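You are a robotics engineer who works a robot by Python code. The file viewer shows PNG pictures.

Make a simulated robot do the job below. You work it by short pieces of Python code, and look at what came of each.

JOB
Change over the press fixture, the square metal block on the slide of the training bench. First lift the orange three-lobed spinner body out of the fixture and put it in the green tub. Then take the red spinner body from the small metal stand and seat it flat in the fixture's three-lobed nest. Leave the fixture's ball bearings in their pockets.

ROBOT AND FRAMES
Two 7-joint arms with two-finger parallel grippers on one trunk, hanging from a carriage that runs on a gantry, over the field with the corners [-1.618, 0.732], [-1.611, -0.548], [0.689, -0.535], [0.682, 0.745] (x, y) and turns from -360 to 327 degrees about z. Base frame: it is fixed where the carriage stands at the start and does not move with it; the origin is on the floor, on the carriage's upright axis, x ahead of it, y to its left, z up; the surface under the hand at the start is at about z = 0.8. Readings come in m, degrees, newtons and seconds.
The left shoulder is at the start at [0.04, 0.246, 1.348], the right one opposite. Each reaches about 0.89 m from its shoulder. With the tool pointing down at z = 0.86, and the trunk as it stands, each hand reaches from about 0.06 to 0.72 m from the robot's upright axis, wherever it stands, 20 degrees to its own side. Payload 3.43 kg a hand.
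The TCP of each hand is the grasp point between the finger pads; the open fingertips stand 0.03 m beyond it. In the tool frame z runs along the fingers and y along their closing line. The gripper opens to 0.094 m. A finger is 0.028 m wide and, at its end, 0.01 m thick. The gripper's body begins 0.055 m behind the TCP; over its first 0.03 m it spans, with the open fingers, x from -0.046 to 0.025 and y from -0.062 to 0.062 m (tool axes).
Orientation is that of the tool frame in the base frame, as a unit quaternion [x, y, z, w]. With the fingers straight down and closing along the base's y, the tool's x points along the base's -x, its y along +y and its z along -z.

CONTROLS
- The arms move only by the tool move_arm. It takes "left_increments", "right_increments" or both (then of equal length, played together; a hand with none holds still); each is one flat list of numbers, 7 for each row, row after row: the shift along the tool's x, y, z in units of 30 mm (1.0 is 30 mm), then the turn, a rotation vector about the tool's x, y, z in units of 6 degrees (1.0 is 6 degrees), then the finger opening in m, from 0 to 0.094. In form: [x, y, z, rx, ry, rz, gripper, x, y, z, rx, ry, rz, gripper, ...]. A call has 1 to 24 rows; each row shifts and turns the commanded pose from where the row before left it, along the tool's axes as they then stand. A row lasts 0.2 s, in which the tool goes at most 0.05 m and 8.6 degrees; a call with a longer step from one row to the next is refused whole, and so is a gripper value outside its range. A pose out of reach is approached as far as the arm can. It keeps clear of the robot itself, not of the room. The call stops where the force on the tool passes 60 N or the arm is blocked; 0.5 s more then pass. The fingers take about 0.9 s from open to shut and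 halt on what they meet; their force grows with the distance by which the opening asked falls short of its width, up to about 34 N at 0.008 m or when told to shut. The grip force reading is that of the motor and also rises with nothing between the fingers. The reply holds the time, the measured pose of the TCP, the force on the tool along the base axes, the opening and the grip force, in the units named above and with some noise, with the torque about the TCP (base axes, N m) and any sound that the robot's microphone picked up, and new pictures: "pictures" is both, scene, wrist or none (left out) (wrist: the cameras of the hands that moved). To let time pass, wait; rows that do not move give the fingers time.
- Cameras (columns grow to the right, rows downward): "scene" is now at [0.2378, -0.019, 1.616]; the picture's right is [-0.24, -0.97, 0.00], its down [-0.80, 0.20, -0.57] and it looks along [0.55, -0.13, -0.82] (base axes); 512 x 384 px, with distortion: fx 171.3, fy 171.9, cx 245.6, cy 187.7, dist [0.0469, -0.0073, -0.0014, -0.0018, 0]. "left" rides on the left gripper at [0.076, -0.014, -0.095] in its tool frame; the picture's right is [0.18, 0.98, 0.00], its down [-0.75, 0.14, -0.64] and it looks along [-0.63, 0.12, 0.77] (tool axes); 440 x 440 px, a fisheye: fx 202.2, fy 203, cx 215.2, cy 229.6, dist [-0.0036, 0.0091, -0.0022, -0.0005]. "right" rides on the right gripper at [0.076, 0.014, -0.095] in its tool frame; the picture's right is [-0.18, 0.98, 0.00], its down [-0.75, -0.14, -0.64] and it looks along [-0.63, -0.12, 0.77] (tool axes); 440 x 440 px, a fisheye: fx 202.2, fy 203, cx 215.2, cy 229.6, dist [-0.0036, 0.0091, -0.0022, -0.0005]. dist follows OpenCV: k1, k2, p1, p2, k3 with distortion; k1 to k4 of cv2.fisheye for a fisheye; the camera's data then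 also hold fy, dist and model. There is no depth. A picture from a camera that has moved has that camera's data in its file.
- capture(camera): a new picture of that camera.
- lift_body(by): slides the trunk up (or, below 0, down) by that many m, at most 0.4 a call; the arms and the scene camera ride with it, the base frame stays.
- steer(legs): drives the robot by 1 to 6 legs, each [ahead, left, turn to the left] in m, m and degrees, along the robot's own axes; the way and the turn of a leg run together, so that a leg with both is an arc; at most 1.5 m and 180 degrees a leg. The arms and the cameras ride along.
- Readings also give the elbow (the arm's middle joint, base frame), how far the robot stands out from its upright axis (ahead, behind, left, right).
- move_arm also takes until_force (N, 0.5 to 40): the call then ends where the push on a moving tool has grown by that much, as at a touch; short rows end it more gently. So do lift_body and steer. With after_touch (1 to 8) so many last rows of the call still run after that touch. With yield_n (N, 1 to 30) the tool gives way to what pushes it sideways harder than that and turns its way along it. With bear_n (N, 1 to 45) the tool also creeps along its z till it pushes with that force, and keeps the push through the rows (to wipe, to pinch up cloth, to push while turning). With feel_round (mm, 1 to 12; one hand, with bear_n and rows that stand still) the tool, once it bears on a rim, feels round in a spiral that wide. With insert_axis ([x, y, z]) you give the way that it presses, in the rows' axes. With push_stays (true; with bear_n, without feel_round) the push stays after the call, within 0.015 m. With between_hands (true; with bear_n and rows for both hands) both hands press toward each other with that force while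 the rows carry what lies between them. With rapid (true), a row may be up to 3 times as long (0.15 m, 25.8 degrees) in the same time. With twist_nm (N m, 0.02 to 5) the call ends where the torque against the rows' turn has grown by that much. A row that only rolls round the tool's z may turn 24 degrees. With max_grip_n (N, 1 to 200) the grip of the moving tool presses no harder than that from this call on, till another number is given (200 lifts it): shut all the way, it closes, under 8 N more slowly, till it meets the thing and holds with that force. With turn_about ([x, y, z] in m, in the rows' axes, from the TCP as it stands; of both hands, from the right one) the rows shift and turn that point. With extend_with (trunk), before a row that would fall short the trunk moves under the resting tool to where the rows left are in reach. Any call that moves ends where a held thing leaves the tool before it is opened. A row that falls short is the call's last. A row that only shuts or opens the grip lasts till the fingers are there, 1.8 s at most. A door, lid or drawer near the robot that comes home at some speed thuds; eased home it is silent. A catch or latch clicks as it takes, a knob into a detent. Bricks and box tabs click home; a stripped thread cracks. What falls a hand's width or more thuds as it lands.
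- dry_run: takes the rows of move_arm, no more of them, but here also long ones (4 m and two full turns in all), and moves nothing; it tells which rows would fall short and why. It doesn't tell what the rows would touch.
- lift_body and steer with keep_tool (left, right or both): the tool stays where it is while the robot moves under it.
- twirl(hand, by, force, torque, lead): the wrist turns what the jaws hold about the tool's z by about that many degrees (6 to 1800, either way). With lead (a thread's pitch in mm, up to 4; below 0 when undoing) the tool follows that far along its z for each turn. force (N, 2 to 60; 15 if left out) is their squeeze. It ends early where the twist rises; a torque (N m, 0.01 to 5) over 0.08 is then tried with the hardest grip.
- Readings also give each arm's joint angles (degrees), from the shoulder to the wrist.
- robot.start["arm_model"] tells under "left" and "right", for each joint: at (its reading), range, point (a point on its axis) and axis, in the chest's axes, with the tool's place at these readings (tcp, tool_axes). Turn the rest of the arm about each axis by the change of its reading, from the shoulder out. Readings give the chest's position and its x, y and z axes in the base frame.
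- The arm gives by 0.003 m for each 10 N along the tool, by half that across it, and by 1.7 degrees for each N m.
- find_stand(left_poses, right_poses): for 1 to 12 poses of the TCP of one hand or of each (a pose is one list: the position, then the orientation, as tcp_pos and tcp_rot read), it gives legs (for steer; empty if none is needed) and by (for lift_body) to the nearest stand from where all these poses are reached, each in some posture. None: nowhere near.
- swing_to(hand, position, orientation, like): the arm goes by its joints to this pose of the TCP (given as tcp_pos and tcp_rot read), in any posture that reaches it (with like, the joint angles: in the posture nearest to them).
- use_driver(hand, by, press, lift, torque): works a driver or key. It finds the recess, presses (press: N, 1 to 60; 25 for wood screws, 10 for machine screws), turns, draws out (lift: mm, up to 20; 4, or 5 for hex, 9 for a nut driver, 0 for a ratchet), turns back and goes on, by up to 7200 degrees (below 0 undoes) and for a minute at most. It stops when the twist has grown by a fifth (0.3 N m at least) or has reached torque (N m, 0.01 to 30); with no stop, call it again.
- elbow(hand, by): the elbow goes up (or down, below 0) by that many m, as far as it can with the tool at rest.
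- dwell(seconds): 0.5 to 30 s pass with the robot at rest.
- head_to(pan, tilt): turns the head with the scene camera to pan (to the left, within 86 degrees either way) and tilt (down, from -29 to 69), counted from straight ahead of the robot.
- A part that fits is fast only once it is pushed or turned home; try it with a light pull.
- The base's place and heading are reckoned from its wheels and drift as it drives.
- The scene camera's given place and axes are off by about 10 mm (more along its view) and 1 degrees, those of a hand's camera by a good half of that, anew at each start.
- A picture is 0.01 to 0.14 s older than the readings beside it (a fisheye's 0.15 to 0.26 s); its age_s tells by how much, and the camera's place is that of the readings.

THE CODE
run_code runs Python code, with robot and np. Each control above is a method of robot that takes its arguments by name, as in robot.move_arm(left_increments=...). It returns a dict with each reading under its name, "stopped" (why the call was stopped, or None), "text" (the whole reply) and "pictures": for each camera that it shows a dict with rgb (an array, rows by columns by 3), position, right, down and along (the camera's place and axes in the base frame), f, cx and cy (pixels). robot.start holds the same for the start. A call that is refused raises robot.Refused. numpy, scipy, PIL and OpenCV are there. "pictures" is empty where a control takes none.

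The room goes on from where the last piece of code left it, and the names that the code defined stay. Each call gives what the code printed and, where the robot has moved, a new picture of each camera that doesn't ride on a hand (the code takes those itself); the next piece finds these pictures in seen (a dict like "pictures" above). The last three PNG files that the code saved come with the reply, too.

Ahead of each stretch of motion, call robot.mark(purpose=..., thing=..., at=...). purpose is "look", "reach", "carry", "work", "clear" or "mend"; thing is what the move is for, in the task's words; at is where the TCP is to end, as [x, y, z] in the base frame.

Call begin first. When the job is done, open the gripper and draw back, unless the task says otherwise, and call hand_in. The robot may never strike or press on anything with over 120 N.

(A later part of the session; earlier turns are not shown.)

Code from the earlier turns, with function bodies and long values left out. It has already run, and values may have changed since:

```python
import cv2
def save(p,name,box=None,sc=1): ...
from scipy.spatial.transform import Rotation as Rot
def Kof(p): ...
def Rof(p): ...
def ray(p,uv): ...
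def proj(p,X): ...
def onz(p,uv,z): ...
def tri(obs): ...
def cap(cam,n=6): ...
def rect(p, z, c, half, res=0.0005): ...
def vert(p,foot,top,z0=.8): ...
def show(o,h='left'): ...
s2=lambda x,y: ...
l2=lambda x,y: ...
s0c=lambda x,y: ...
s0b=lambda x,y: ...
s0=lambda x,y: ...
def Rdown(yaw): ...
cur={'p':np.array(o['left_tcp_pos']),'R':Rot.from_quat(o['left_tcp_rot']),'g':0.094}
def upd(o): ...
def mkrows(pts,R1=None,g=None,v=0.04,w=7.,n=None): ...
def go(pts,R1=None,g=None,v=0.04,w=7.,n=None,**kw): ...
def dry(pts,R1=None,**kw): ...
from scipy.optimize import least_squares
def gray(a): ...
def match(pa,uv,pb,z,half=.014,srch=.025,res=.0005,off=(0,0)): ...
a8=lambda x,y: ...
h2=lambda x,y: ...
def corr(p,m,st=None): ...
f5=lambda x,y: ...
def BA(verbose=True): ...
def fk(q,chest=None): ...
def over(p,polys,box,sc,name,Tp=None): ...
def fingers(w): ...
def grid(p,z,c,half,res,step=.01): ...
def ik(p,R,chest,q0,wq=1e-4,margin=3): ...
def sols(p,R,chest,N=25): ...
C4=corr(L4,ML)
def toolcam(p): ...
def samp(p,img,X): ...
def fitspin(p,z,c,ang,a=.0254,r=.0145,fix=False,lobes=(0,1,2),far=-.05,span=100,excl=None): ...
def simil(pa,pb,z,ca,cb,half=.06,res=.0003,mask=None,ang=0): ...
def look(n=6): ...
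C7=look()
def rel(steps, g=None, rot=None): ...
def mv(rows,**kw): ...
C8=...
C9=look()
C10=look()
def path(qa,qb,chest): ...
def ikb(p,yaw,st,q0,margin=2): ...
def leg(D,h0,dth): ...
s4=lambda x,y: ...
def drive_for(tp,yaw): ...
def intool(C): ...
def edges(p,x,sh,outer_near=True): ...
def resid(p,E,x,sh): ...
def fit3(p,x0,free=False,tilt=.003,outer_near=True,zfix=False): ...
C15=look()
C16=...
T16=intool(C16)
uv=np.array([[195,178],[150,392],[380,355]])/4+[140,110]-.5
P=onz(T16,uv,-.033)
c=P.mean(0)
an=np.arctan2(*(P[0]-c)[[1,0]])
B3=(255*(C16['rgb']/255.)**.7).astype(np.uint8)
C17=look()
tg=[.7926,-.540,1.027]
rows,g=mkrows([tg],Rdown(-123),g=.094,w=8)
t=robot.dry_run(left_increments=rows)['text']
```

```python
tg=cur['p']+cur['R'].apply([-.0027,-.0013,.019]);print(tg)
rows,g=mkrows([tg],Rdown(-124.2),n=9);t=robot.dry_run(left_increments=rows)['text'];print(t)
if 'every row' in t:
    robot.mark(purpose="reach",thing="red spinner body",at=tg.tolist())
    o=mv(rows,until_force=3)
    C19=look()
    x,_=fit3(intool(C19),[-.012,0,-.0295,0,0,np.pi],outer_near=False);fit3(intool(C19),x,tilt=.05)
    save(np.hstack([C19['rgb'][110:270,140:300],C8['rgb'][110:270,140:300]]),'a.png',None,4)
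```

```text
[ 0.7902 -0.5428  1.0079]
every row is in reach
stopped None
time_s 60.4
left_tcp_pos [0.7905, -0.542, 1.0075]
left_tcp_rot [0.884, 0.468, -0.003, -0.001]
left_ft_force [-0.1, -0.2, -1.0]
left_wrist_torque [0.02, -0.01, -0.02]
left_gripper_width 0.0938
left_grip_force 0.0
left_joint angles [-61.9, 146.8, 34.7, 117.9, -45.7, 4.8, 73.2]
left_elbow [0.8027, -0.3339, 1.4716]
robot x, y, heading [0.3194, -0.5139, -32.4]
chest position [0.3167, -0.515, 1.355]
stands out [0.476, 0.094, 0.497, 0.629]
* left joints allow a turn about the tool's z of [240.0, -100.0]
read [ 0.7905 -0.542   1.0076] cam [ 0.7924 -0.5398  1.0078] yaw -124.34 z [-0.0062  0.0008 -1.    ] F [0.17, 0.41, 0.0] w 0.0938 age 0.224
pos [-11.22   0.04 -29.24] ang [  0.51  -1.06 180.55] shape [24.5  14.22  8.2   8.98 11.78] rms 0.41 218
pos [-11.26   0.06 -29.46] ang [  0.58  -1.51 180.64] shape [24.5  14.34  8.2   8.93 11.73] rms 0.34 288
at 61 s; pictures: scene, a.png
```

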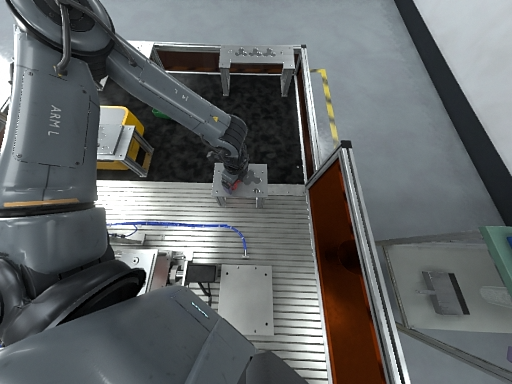

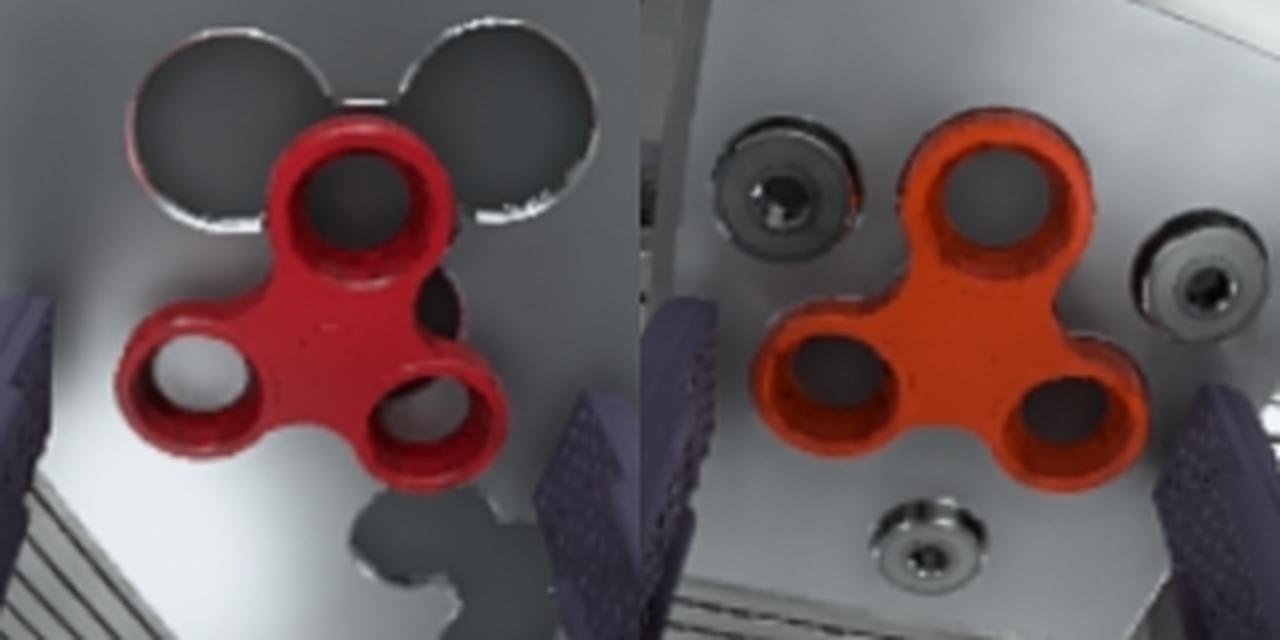

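```python
o=mv(sum([[0,0,0,0,0,0,g] for g in(.082,.074,0.0)],[]),max_grip_n=22)
C20=look()
x,_=fit3(intool(C20),[-.012,0,-.0295,0,0,np.pi],outer_near=False);fit3(intool(C20),x,tilt=.05)
save(np.hstack([C20['rgb'][110:270,140:300],C9['rgb'][110:270,140:300]]),'a.png',None,4)
print(cur['o']['left_grip_force'])
```

```text
stopped None
time_s 62.4
left_tcp_pos [0.7905, -0.542, 1.0076]
left_tcp_rot [0.884, 0.468, -0.003, -0.001]
left_ft_force [-0.9, -0.2, -0.4]
left_wrist_torque [0.01, -0.02, -0.01]
left_gripper_width 0.0698
left_grip_force 19.6
left_joint angles [-61.9, 146.8, 34.7, 117.9, -45.7, 4.7, 73.2]
left_elbow [0.8027, -0.3339, 1.4716]
robot x, y, heading [0.3194, -0.5139, -32.4]
chest position [0.3167, -0.515, 1.355]
stands out [0.464, 0.094, 0.497, 0.629]
* left_mean force [-0.07, 0.15, 0.04]
* right_mean force [0.19, 0.07, 0.07]
* left joints allow a turn about the tool's z of [240.0, -100.0]
read [ 0.7905 -0.542   1.0076] cam [ 0.7924 -0.5398  1.0077] yaw -124.34 z [-0.0063  0.0008 -1.    ] F [-0.06, 0.13, -0.04] w 0.0698 age 0.201
pos [-10.99   0.33 -29.78] ang [  1.11  -1.21 180.77] shape [24.5  14.06  8.2   8.98 11.78] rms 0.48 217
pos [-11.14   0.24 -29.83] ang [  1.23  -1.3  180.84] shape [24.5  14.33  8.2   8.95 11.75] rms 0.41 288
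19.5
at 63 s; pictures: scene, a.png
```

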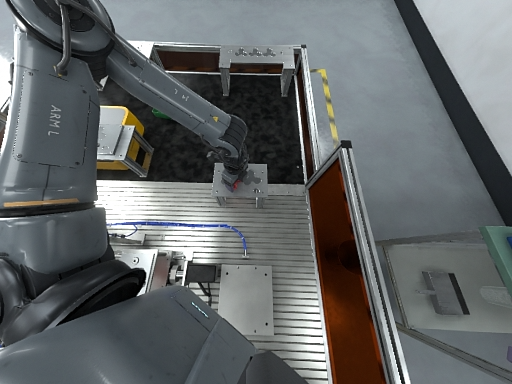

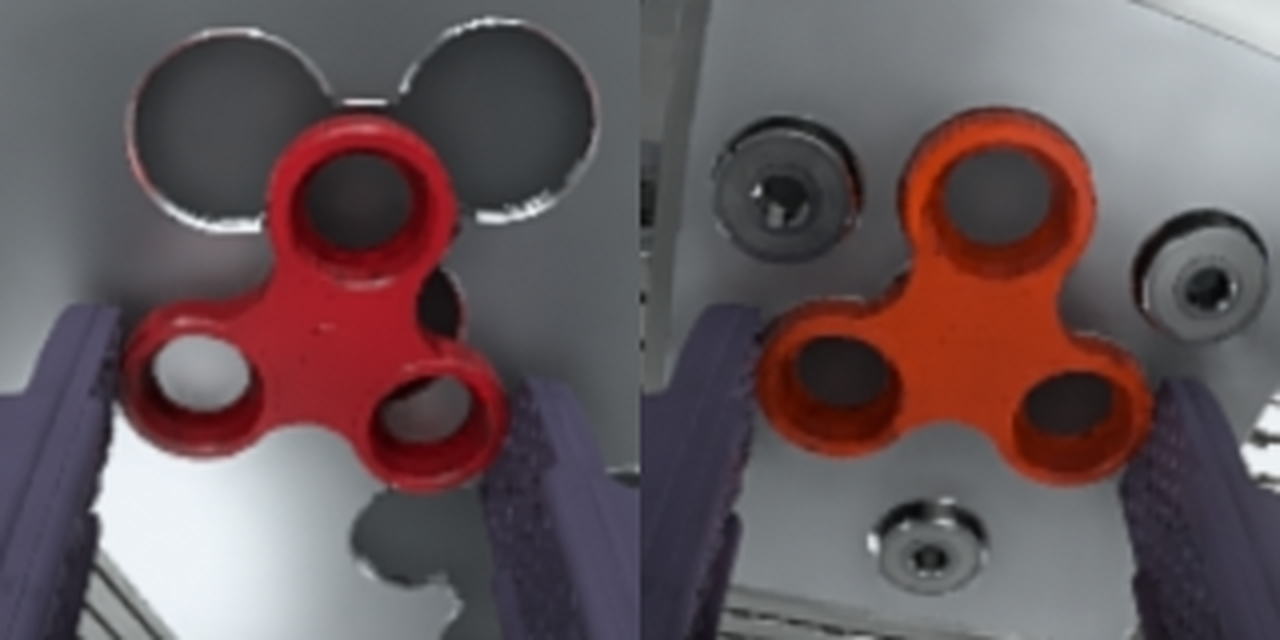

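```python
robot.mark(purpose="carry",thing="red spinner body",at=[0.454,-0.212,1.001])
o=robot.lift_body(by=0.07);upd(o);print(o['stopped'],o['left_gripper_width'],o['left_tcp_pos'])
ch=np.array(o['chest position']);tg=ch*[1,1,0]+Rot.from_euler('z',-32.7,degrees=True).apply([.41,.275,1.08]);print(tg)
rows,g=mkrows([tg],Rdown(-28.5),w=8);t=robot.dry_run(left_increments=rows)['text'];print(t)
if 'every row' in t and o['left_gripper_width']>.06 and not o['stopped']:
    o=mv(rows)
    if o['left_gripper_width']>.06 and not o['stopped']:
        D,h0,dth=drive_for([.453,-.214],4.3);print(D,h0,dth)
        D2=np.array([-.035,0]);o=robot.steer(legs=[leg(D-D2,h0,0),leg(D2,h0,dth)]);upd(o);show(o)
        C21=look();save(C21,'a.png',(110,50,330,290),4)
        x,_=fit3(intool(C21),[-.012,0,-.0295,0,0,np.pi],outer_near=False);fit3(intool(C21),x,tilt=.05)
```

```text
None 0.0698 [0.7903, -0.5423, 1.0771]
[ 0.8095 -0.5054  1.08  ]
every row is in reach
stopped None
time_s 67.3
left_tcp_pos [0.8102, -0.5041, 1.0801]
left_tcp_rot [0.247, 0.969, 0.0, 0.0]
left_ft_force [-0.4, -0.1, -0.4]
left_wrist_torque [-0.04, -0.02, 0.01]
left_gripper_width 0.0698
left_grip_force 19.9
left_joint angles [-66.0, 134.3, 42.1, 118.1, -55.9, 1.3, 159.7]
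left_elbow [0.8071, -0.2686, 1.506]
robot x, y, heading [0.3194, -0.5139, -32.4]
chest position [0.316, -0.5154, 1.426]
stands out [0.462, 0.094, 0.556, 0.63]
* left joints allow a turn about the tool's z of [330.0, -10.0]
[-0.2718  0.0235] -32.68255649840075 32.900554898371176
stopped None
time_s 70.7
left_tcp_pos [0.454, -0.2147, 1.0805]
left_tcp_rot [-0.034, 0.999, 0.0, 0.0]
left_ft_force [0.7, 0.0, 0.0]
left_wrist_torque [0.0, 0.01, -0.03]
left_gripper_width 0.0698
left_grip_force 19.4
left_joint angles [-66.0, 134.3, 42.0, 118.1, -55.9, 1.3, 159.6]
left_elbow [0.3204, -0.0166, 1.5072]
robot x, y, heading [0.0461, -0.4934, 0.1]
chest position [0.0449, -0.4916, 1.4271]
stands out [0.462, 0.094, 0.556, 0.63]
read [ 0.4536 -0.2145  1.0804] cam [ 0.4545 -0.2162  1.0815] yaw 4.07 z [ 0.0004  0.0007 -1.    ] F [-0.2, -0.1, -0.18] w 0.0698 age 0.216
pos [-10.89   0.49 -30.37] ang [ -0.03  -1.43 180.44] shape [24.5  14.51  8.2   8.91 11.71] rms 0.35 217
pos [-10.72   0.59 -30.7 ] ang [ -0.14  -2.   180.41] shape [24.5  14.45  8.2   8.89 11.69] rms 0.28 288
at 71 s; pictures: scene, a.png
```

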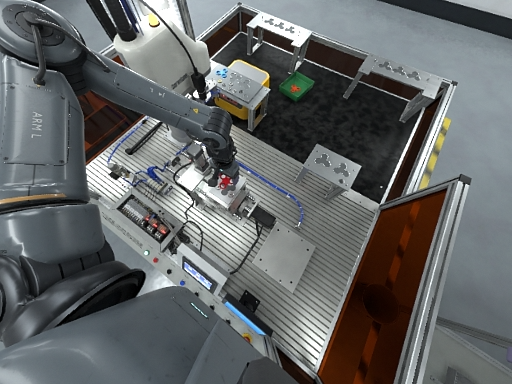

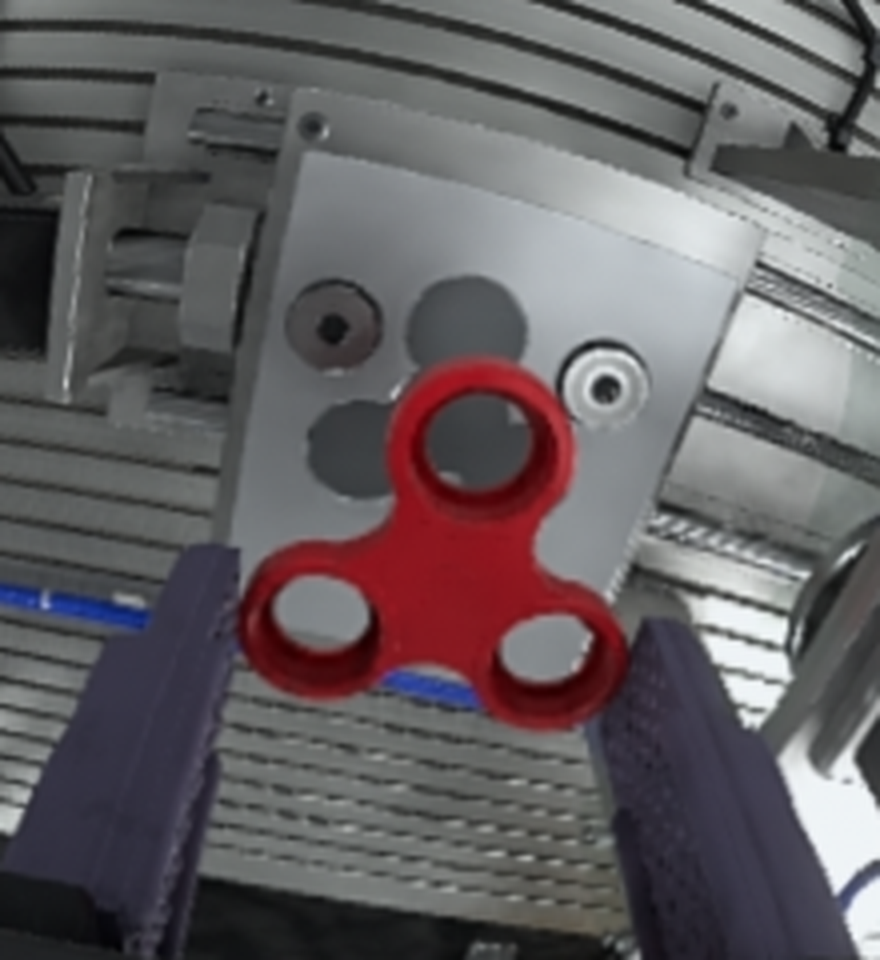

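```python
o=robot.lift_body(by=-0.06);upd(o);show(o)
C22=look()
def grad(im):
    g=cv2.GaussianBlur(gray(im),(0,0),2.5);return np.sqrt(np.hypot(cv2.Sobel(g,5,1,0),cv2.Sobel(g,5,0,1)))
def mt(pa,pb,X,half,srch=.008,res=.0001):
    A=grad(rect(pa,X[2],X,half,res));B=grad(rect(pb,X[2],X,half+srch,res));m=cv2.matchTemplate(B,A,cv2.TM_CCOEFF_NORMED);i,j=np.unravel_index(m.argmax(),m.shape)
    return np.array([srch-i*res,srch-j*res])*1000,round(float(m.max()),2)
FE={'B':([.4205,-.1785,.973],.0125),'C':([.4245,-.2475,.973],.0125),'scr':([.3773,-.2635,.966],.007),'corner':([.383,-.2635,.970],.004)}
for nm,C in(('C7',C7),('C10',C10),('C21',C21),('C22',C22)):
    print(nm,[(k,)+mt(C9,C,*v) for k,v in FE.items()])
save(np.hstack([grid(C9,.970,(.43,-.212),.06,.0002),grid(C22,.970,(.43,-.212),.06,.0002)]),'a.png')
save(np.hstack([grid(C10,.970,(.43,-.212),.06,.0002),grid(C21,.970,(.43,-.212),.06,.0002)]),'b.png')
x,_=fit3(intool(C22),[-.012,0,-.0295,0,0,np.pi],outer_near=False);fit3(intool(C22),x,tilt=.05);fit3(intool(C10),x,tilt=.05)
save(np.hstack([C22['rgb'][110:270,140:300],C10['rgb'][110:270,140:300]]),'c.png',None,4)
```

```text
stopped None
time_s 72.5
left_tcp_pos [0.4536, -0.214, 1.0224]
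left_tcp_rot [-0.034, 0.999, 0.0, 0.0]
left_ft_force [-0.3, 0.5, 0.2]
left_wrist_torque [-0.04, -0.02, 0.01]
left_gripper_width 0.0698
left_grip_force 19.2
left_joint angles [-66.0, 134.2, 42.2, 118.1, -56.0, 1.3, 159.5]
left_elbow [0.3243, -0.0168, 1.4474]
robot x, y, heading [0.0461, -0.4934, 0.2]
chest position [0.0451, -0.4916, 1.3669]
stands out [0.462, 0.094, 0.557, 0.63]
read [ 0.4536 -0.2147  1.0214] cam [ 0.4549 -0.2163  1.0213] yaw 3.96 z [-0.0003 -0.0001 -1.    ] F [0.23, -0.2, -0.25] w 0.0698 age 0.203
C7 [('B', array([0.6, 1.2]), 0.79), ('C', array([0.6, 1.1]), 0.75), ('scr', array([0.4, 0.9]), 0.89), ('corner', array([0.4, 0.9]), 0.89)]
C10 [('B', array([0.6, 0.4]), 0.69), ('C', array([0.6, 0.6]), 0.73), ('scr', array([0.7, 0.2]), 0.89), ('corner', array([0.7, 0.4]), 0.87)]
C21 [('B', array([0.5, 0. ]), 0.7), ('C', array([ 0.5, -0.2]), 0.63), ('scr', array([ 0.2, -0.7]), 0.84), ('corner', array([ 0.2, -0.3]), 0.84)]
C22 [('B', array([ 0.1, -0.8]), 0.79), ('C', array([-0.1, -0.5]), 0.75), ('scr', array([ 0. , -0.6]), 0.89), ('corner', array([-0.1, -0.6]), 0.91)]
pos [-11.31   0.4  -29.39] ang [ -0.35  -1.02 180.44] shape [24.5  14.2   8.2   8.82 11.62] rms 0.32 217
pos [-11.11   0.49 -29.77] ang [ -0.46  -1.38 180.4 ] shape [24.5  14.21  8.2   8.82 11.62] rms 0.3 288
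pos [-12.05   0.37 -29.67] ang [ -0.22  -0.53 181.31] shape [24.5  14.57  8.2   8.78 11.58] rms 0.2 288
at 73 s; pictures: scene, a.png, b.png, c.png
```

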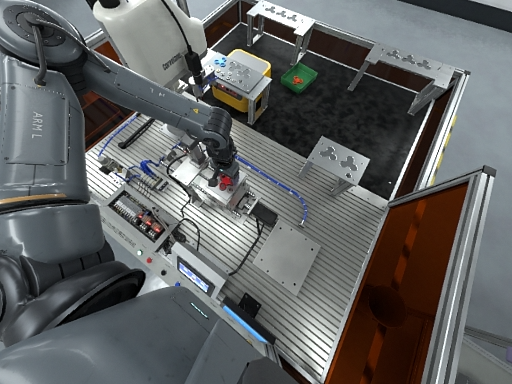

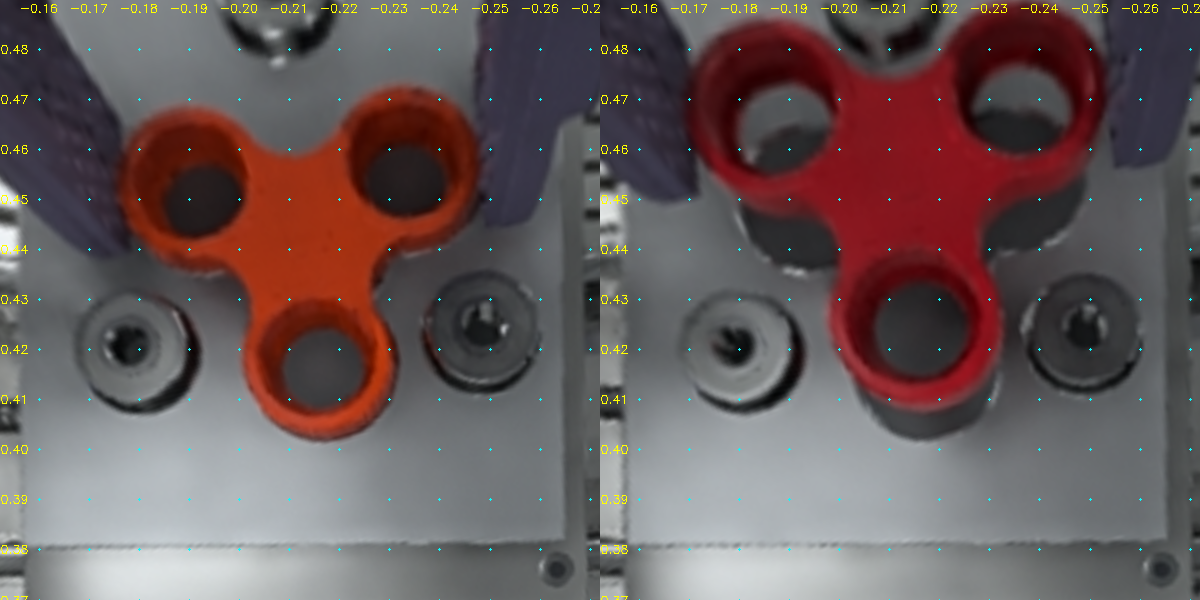

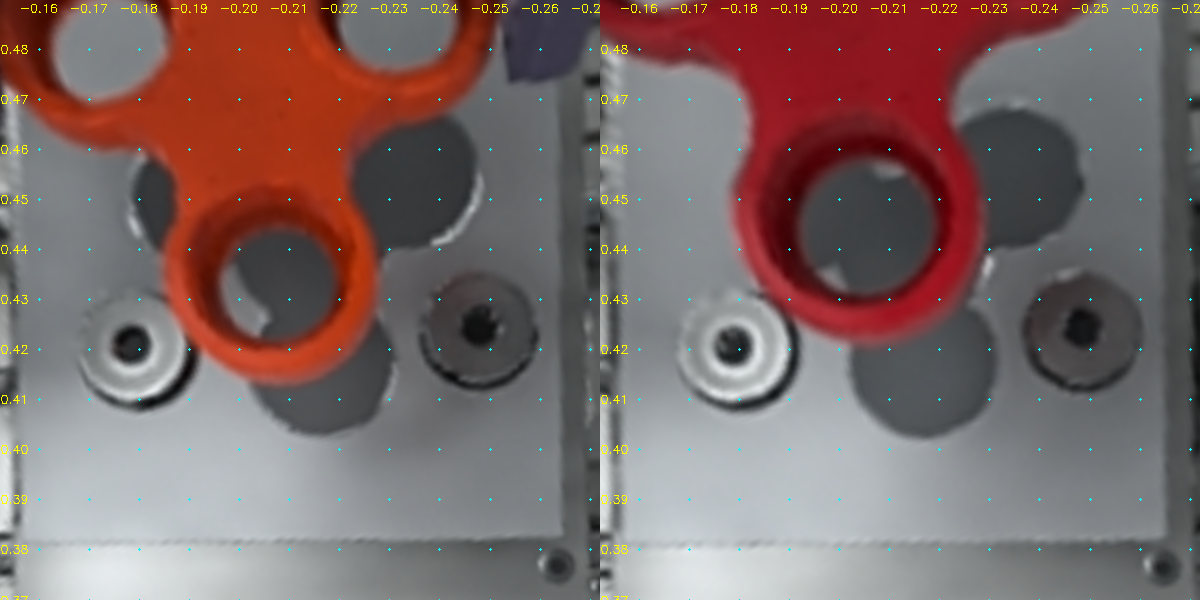

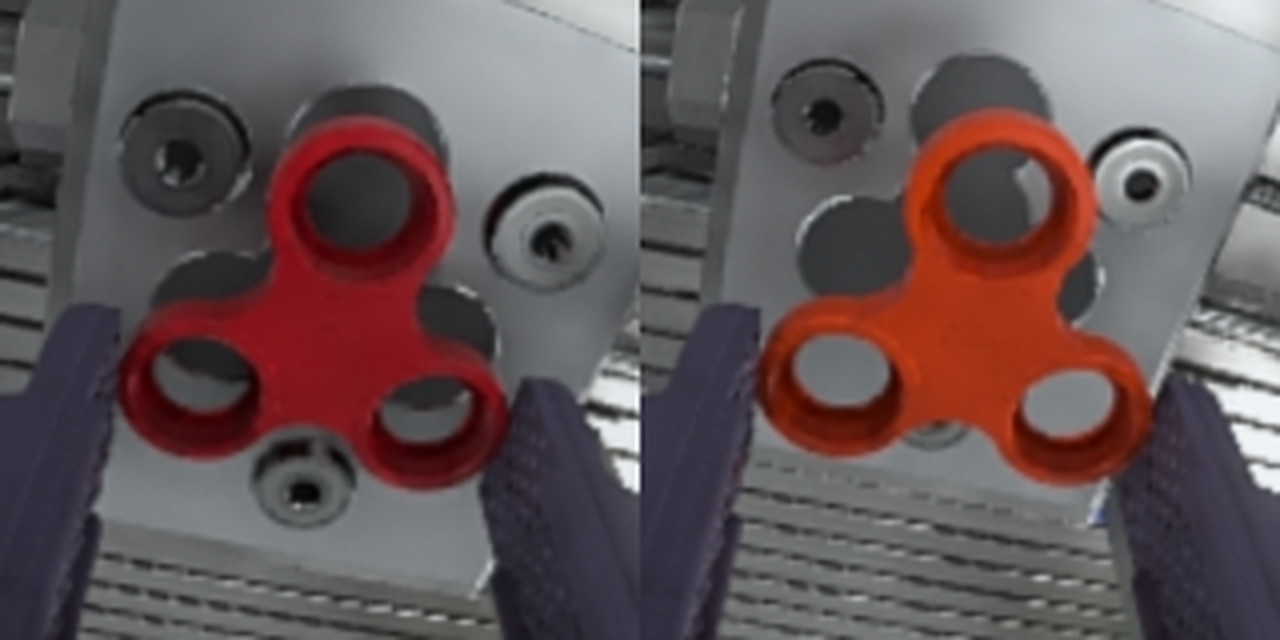

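```python
def fitnest(Cs,offs,z=.970):
    x=np.array([.442,-.214,np.radians(184.5),.0245,.0148])
    for it in range(3):
        E=[]
        for C,of in zip(Cs,offs):
            rgb=C['rgb'].astype(float);red=rgb[...,0]-.5*(rgb[...,1]+rgb[...,2]);g=gray(C['rgb']).astype(float)
            for k in range(3):
                th=x[2]+k*2*np.pi/3;L=x[:2]+x[3]*np.array([np.cos(th),np.sin(th)])
                for ph in th+np.radians(np.arange(-110,111,6)):
                    d=np.array([np.cos(ph),np.sin(ph)]);t=x[4]+np.linspace(-.0025,.0025,41);P=np.c_[L+of+t[:,None]*d,np.full(41,z)]
                    if samp(C,red,P).max()>15:continue
                    v=samp(C,g,P);a,b=v[:5].mean(),v[-5:].mean()
                    if b-a<15 or v.max()>b+25:continue
                    i=np.argmax(v>(a+b)/2);E.append((k,*(L+d*t[i])))
        E=np.array(E)
        f=lambda y:np.hypot(E[:,1]-y[0]-y[3]*np.cos(y[2]+E[:,0]*2*np.pi/3),E[:,2]-y[1]-y[3]*np.sin(y[2]+E[:,0]*2*np.pi/3))-y[4]
        s=least_squares(f,x,loss='soft_l1',f_scale=.0003,x_scale=[1,1,40,1,1]);x=s.x
    print('nest',x[:2],np.degrees(x[2]),x[3:]*1000,np.std(s.fun)*1000,np.bincount(E[:,0].astype(int)))
    return x
xn=fitnest([C10,C21,C22],np.array([[.6,.4],[.35,-.3],[0,-.6]])/1000)
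for C in(C8,C9): fit3(C,[.4425,-.2135,.9715,0,0,np.radians(185)],outer_near=False,tilt=.0005,zfix=True)
d=np.array([-.0011,.0026,0])/4
rows=rel([d+[0,0,-.0025]]*4+[[0,0,-.0017]]*2,rot=[[0,0,.14]]*4);t=robot.dry_run(left_increments=rows)['text'];print(t)
if 'every row' in t:
    o=mv(rows,until_force=3)
    C23=look();print([(k,)+mt(C9,C23,*v) for k,v in FE.items()])
    fit3(C23,[.4425,-.214,.9785,0,0,np.radians(185)],tilt=.05)
    save(np.hstack([C23['rgb'][110:270,140:300],C9['rgb'][110:270,140:300]]),'c.png',None,4)
```

```text
nest [ 0.4403 -0.2145] 185.11533677574332 [23.8609 14.4562] 0.43012285853010956 [85 66 26]
pos [ 443.43 -213.57  971.5 ] ang [  0.95  -0.04 184.59] shape [24.5  14.77  8.2   8.85 11.65] rms 0.72 218
pos [ 442.79 -213.1   971.5 ] ang [  0.01  -0.01 185.74] shape [24.5  14.47  8.2   8.76 11.56] rms 0.19 216
every row is in reach
stopped None
time_s 74.5
left_tcp_pos [0.4524, -0.2124, 1.0079]
left_tcp_rot [-0.039, 0.999, 0.0, -0.001]
left_ft_force [0.1, -0.4, -0.1]
left_wrist_torque [-0.01, 0.05, -0.01]
left_gripper_width 0.0698
left_grip_force 19.8
left_joint angles [-66.7, 135.3, 39.7, 117.2, -53.2, 0.5, 159.7]
left_elbow [0.3292, -0.0216, 1.4463]
robot x, y, heading [0.046, -0.4934, 0.2]
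chest position [0.045, -0.4916, 1.3664]
stands out [0.463, 0.094, 0.553, 0.63]
* left joints allow a turn about the tool's z of [330.0, -10.0]
read [ 0.452  -0.2122  1.0077] cam [ 0.4545 -0.2131  1.0073] yaw 4.56 z [ 0.0005  0.0006 -1.    ] F [0.08, 0.01, 0.03] w 0.0698 age 0.214
[('B', array([ 0.8, -0.7]), 0.84), ('C', array([ 0.8, -0.2]), 0.85), ('scr', array([ 1. , -0.1]), 0.92), ('corner', array([ 0.9, -0.1]), 0.93)]
pos [ 443.69 -213.39  977.08] ang [ -0.4   -1.72 185.01] shape [24.5  14.29  8.2   8.78 11.58] rms 0.34 288
at 75 s; pictures: scene, c.png
```

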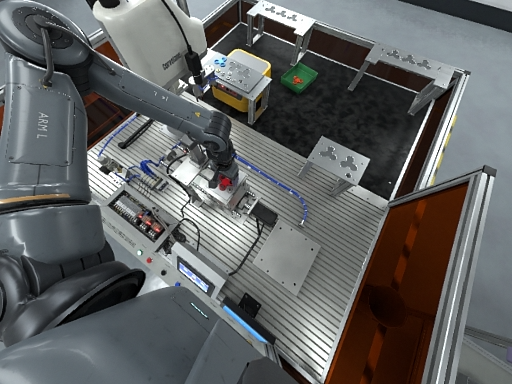

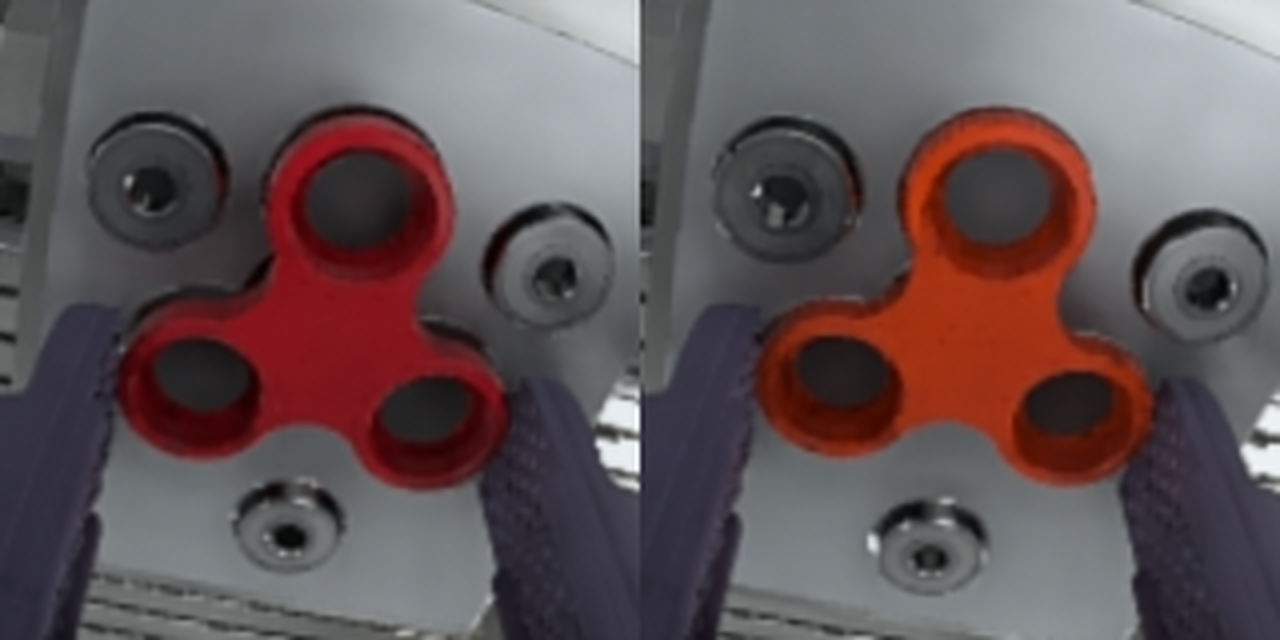

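```python
robot.mark(purpose="carry",thing="red spinner body",at=[0.452,-0.2125,1.0])
o=mv(rel([[0,-.0002,-.001]]+[[0,0,-.001]]*9),until_force=6)
C24=look();print([(k,)+mt(C9,C24,*v) for k,v in FE.items()])
fit3(C24,[.4430,-.2135,C24['tp'][2]-.0295,0,0,np.radians(185)],tilt=.05,outer_near=False)
save(np.hstack([C24['rgb'][110:270,140:300],C9['rgb'][110:270,140:300]]),'c.png',None,4)
```

```text
stopped stopped in row 9 (left hand): the force on the tool changed by as much as was asked; the commanded pose now lies on the row's line, as far along as the tool got
time_s 77.3
left_tcp_pos [0.4532, -0.2133, 0.9999]
left_tcp_rot [-0.039, 0.999, 0.0, -0.001]
left_ft_force [-0.6, -0.2, 1.0]
left_wrist_torque [0.0, 0.02, 0.04]
left_gripper_width 0.0698
left_grip_force 19.6
left_joint angles [-67.0, 136.3, 38.3, 116.7, -51.5, 0.2, 159.9]
left_elbow [0.3323, -0.0252, 1.4465]
robot x, y, heading [0.046, -0.4934, 0.2]
chest position [0.0449, -0.4915, 1.3669]
stands out [0.463, 0.094, 0.549, 0.63]
* left joints allow a turn about the tool's z of [330.0, -10.0]
* stopped in row 9 (left hand) the force on the tool changed by as much as was asked; the commanded pose now lies on the row's line, as far along as the tool got
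read [ 0.4532 -0.2133  0.9999] cam [ 0.4534 -0.2129  1.0006] yaw 4.57 z [-0.0013 -0.0015 -1.    ] F [0.15, 0.14, 0.49] w 0.0698 age 0.204
[('B', array([-0.4, -0.2]), 0.86), ('C', array([-0.4,  0.4]), 0.85), ('scr', array([-0.2,  0.5]), 0.92), ('corner', array([-0.3,  0.6]), 0.91)]
pos [ 442.48 -213.37  971.09] ang [ -0.41   0.01 185.23] shape [24.5  14.27  8.2   8.78 11.58] rms 0.29 217
at 78 s; pictures: scene, c.png
```

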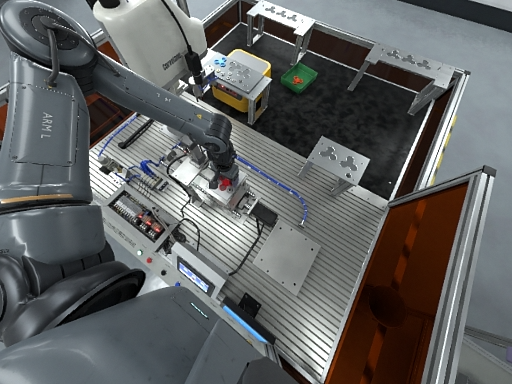

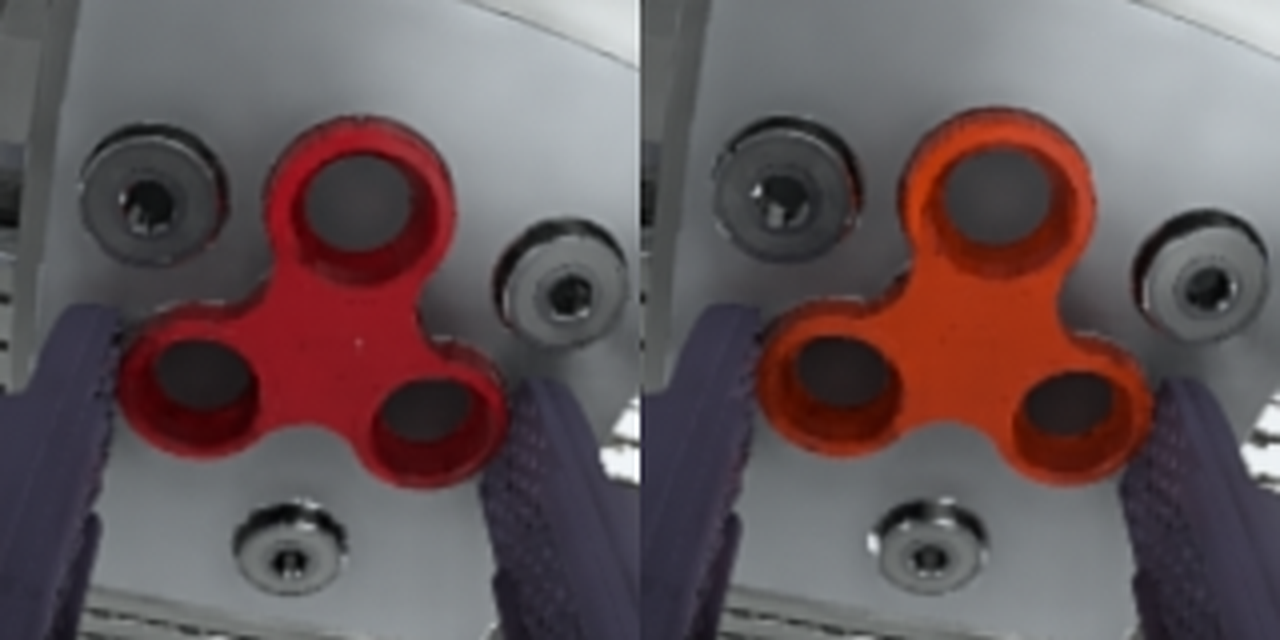

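```python
robot.mark(purpose="clear",thing="red spinner body",at=[0.453,-0.228,1.15])
o=mv(rel([[0,0,0]],g=.088))
C25=look();print([(k,)+mt(C9,C25,*v) for k,v in FE.items()])
x,_=fit3(C25,[.4430,-.2135,.971,0,0,np.radians(185)],tilt=.05,outer_near=False)
fit3(C9,[.4430,-.2135,.971,0,0,np.radians(185)],tilt=.05,outer_near=False)
save(np.hstack([C25['rgb'][110:270,140:300],C8['rgb'][110:270,140:300]]),'a.png',None,4)
if abs(x[2]-.9712)<.002 and np.abs(np.degrees(x[3:5])).max()<2.5:
    o=mv(rel([[0,0,.002],[0,0,.003],[0,0,.004],[0,0,.006],[0,0,.012],[0,-.003,.025],[0,-.005,.035],[0,-.005,.035],[0,-.002,.02],[0,0,.008]]))
    C26=look();print(fitspin(C26,.974,(.442,-.213),185))
    save(np.hstack([grid(C26,.972,(.45,-.212),.075,.00025),grid(C4,.972,(.45,-.212),.075,.00025)]),'b.png')
    S9=cap('scene');save(S9,'c.png',(170,50,380,230),5)
```

```text
stopped None
time_s 78.6
left_tcp_pos [0.4532, -0.2133, 0.9999]
left_tcp_rot [-0.039, 0.999, 0.0, -0.001]
left_ft_force [-0.1, 1.0, -0.1]
left_wrist_torque [-0.01, 0.0, -0.01]
left_gripper_width 0.0876
left_grip_force 0.0
left_joint angles [-67.0, 136.3, 38.3, 116.7, -51.5, 0.2, 159.9]
left_elbow [0.3323, -0.0252, 1.4465]
robot x, y, heading [0.046, -0.4934, 0.2]
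chest position [0.0449, -0.4915, 1.3669]
stands out [0.463, 0.094, 0.549, 0.63]
* left_mean force [-0.05, -0.04, -0.12]
* right_mean force [-0.28, -0.35, 0.18]
* left joints allow a turn about the tool's z of [330.0, -10.0]
read [ 0.4532 -0.2133  0.9999] cam [ 0.4534 -0.2129  1.0006] yaw 4.57 z [-0.0013 -0.0015 -1.    ] F [0.1, -0.11, 0.16] w 0.0876 age 0.214
[('B', array([-0.4, -0.2]), 0.85), ('C', array([-0.4,  0.3]), 0.83), ('scr', array([-0.1,  0.5]), 0.92), ('corner', array([-0.2,  0.6]), 0.92)]
pos [ 442.44 -213.43  971.28] ang [ -0.27   0.21 185.28] shape [24.5  14.28  8.2   8.78 11.58] rms 0.19 218
pos [ 442.67 -213.14  971.65] ang [  0.11  -0.23 185.75] shape [24.5  14.41  8.2   8.73 11.53] rms 0.18 216
stopped None
time_s 81.5
left_tcp_pos [0.453, -0.2279, 1.1512]
left_tcp_rot [-0.039, 0.999, 0.0, -0.001]
left_ft_force [0.5, 0.2, 0.3]
left_wrist_torque [0.05, 0.04, -0.02]
left_gripper_width 0.0876
left_grip_force 0.0
left_joint angles [-46.2, 134.5, 43.9, 124.4, -63.8, 17.4, 165.2]
left_elbow [0.2817, -0.0207, 1.5235]
robot x, y, heading [0.046, -0.4934, 0.2]
chest position [0.045, -0.4915, 1.3669]
stands out [0.457, 0.094, 0.553, 0.63]
* left joints allow a turn about the tool's z of [340.0, -10.0]
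read [ 0.4529 -0.2278  1.1512] cam [ 0.4544 -0.2288  1.1517] yaw 4.62 z [-0.0005  0.0002 -1.    ] F [-0.08, 0.33, 0.21] w 0.0876 age 0.202
[  0.4434  -0.2142 185.398   24.0245  14.5656   0.1534  75.    ]
at 82 s; pictures: scene, a.png, b.png, c.png
```

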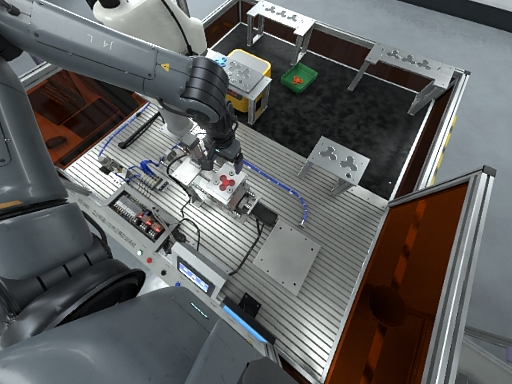

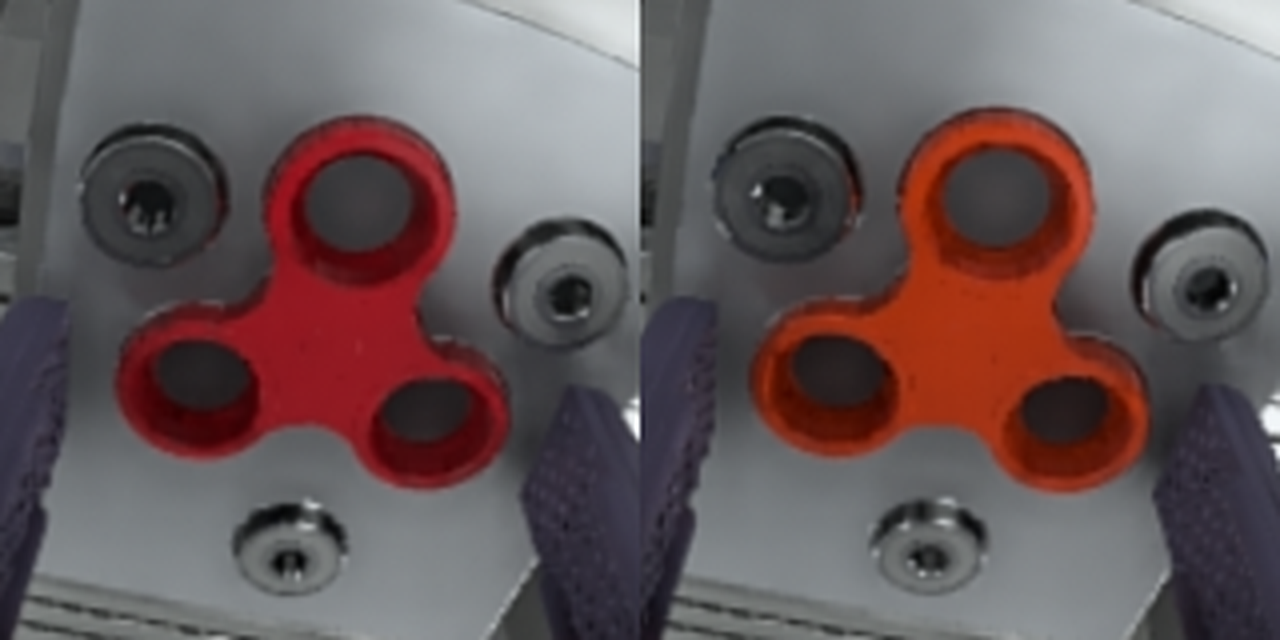

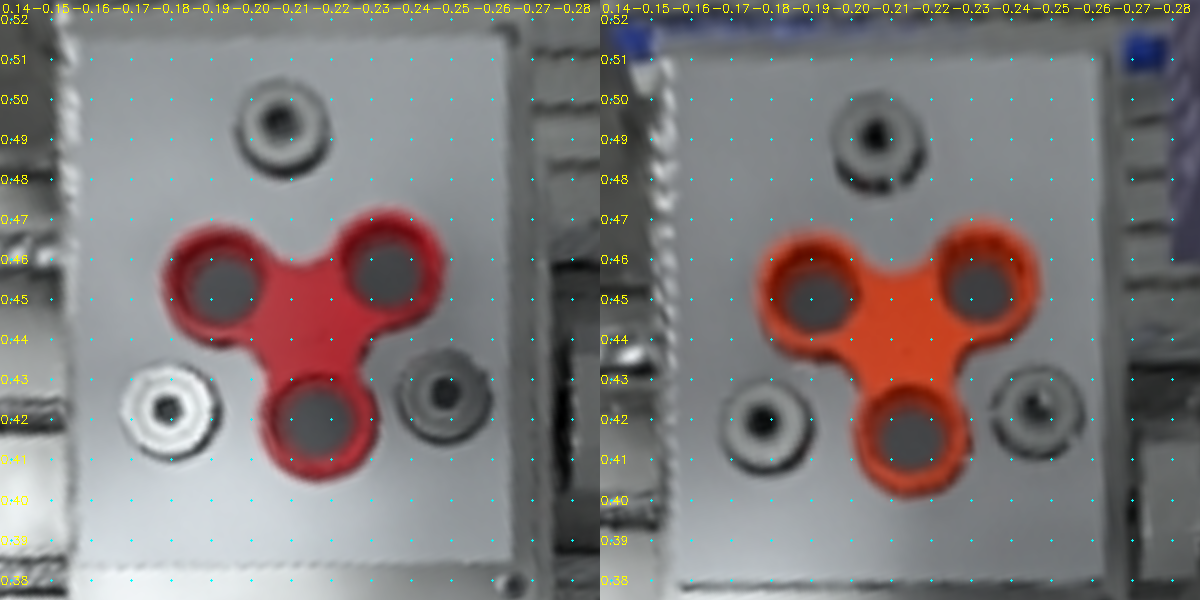

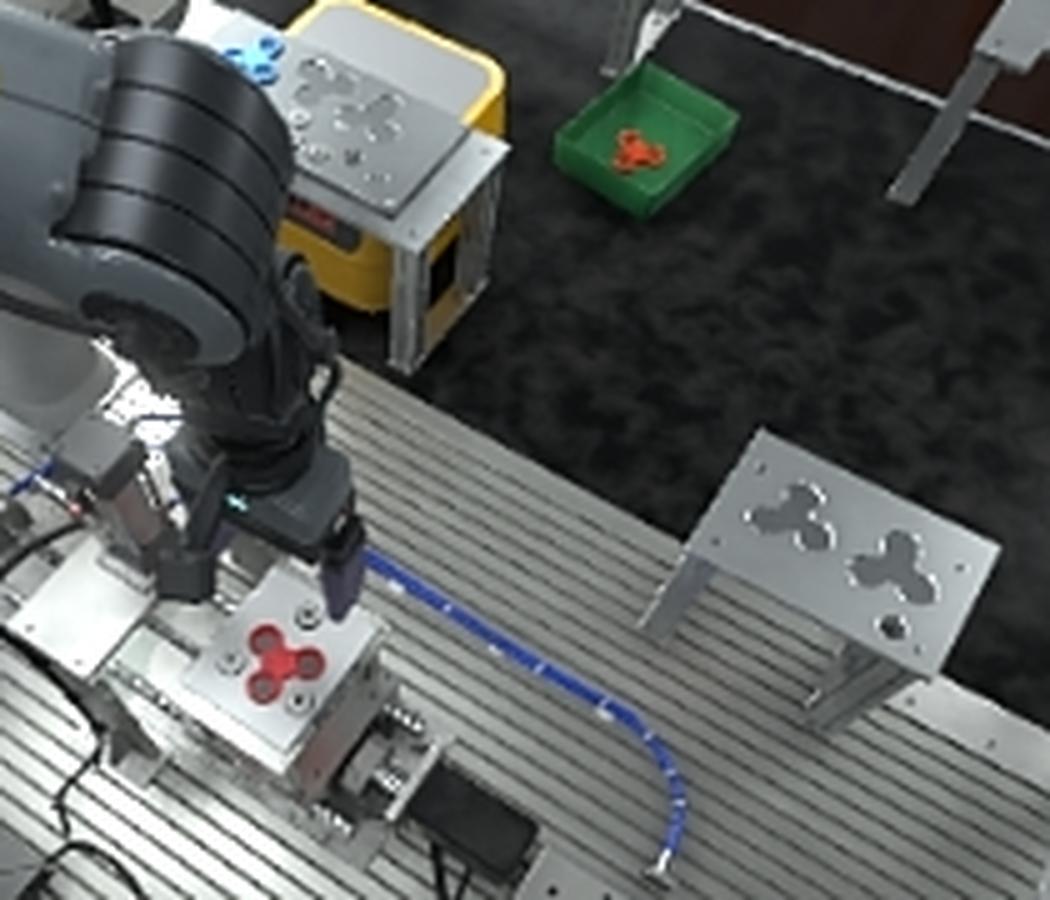

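Request:
hand_in()

```text
Handed in.
```

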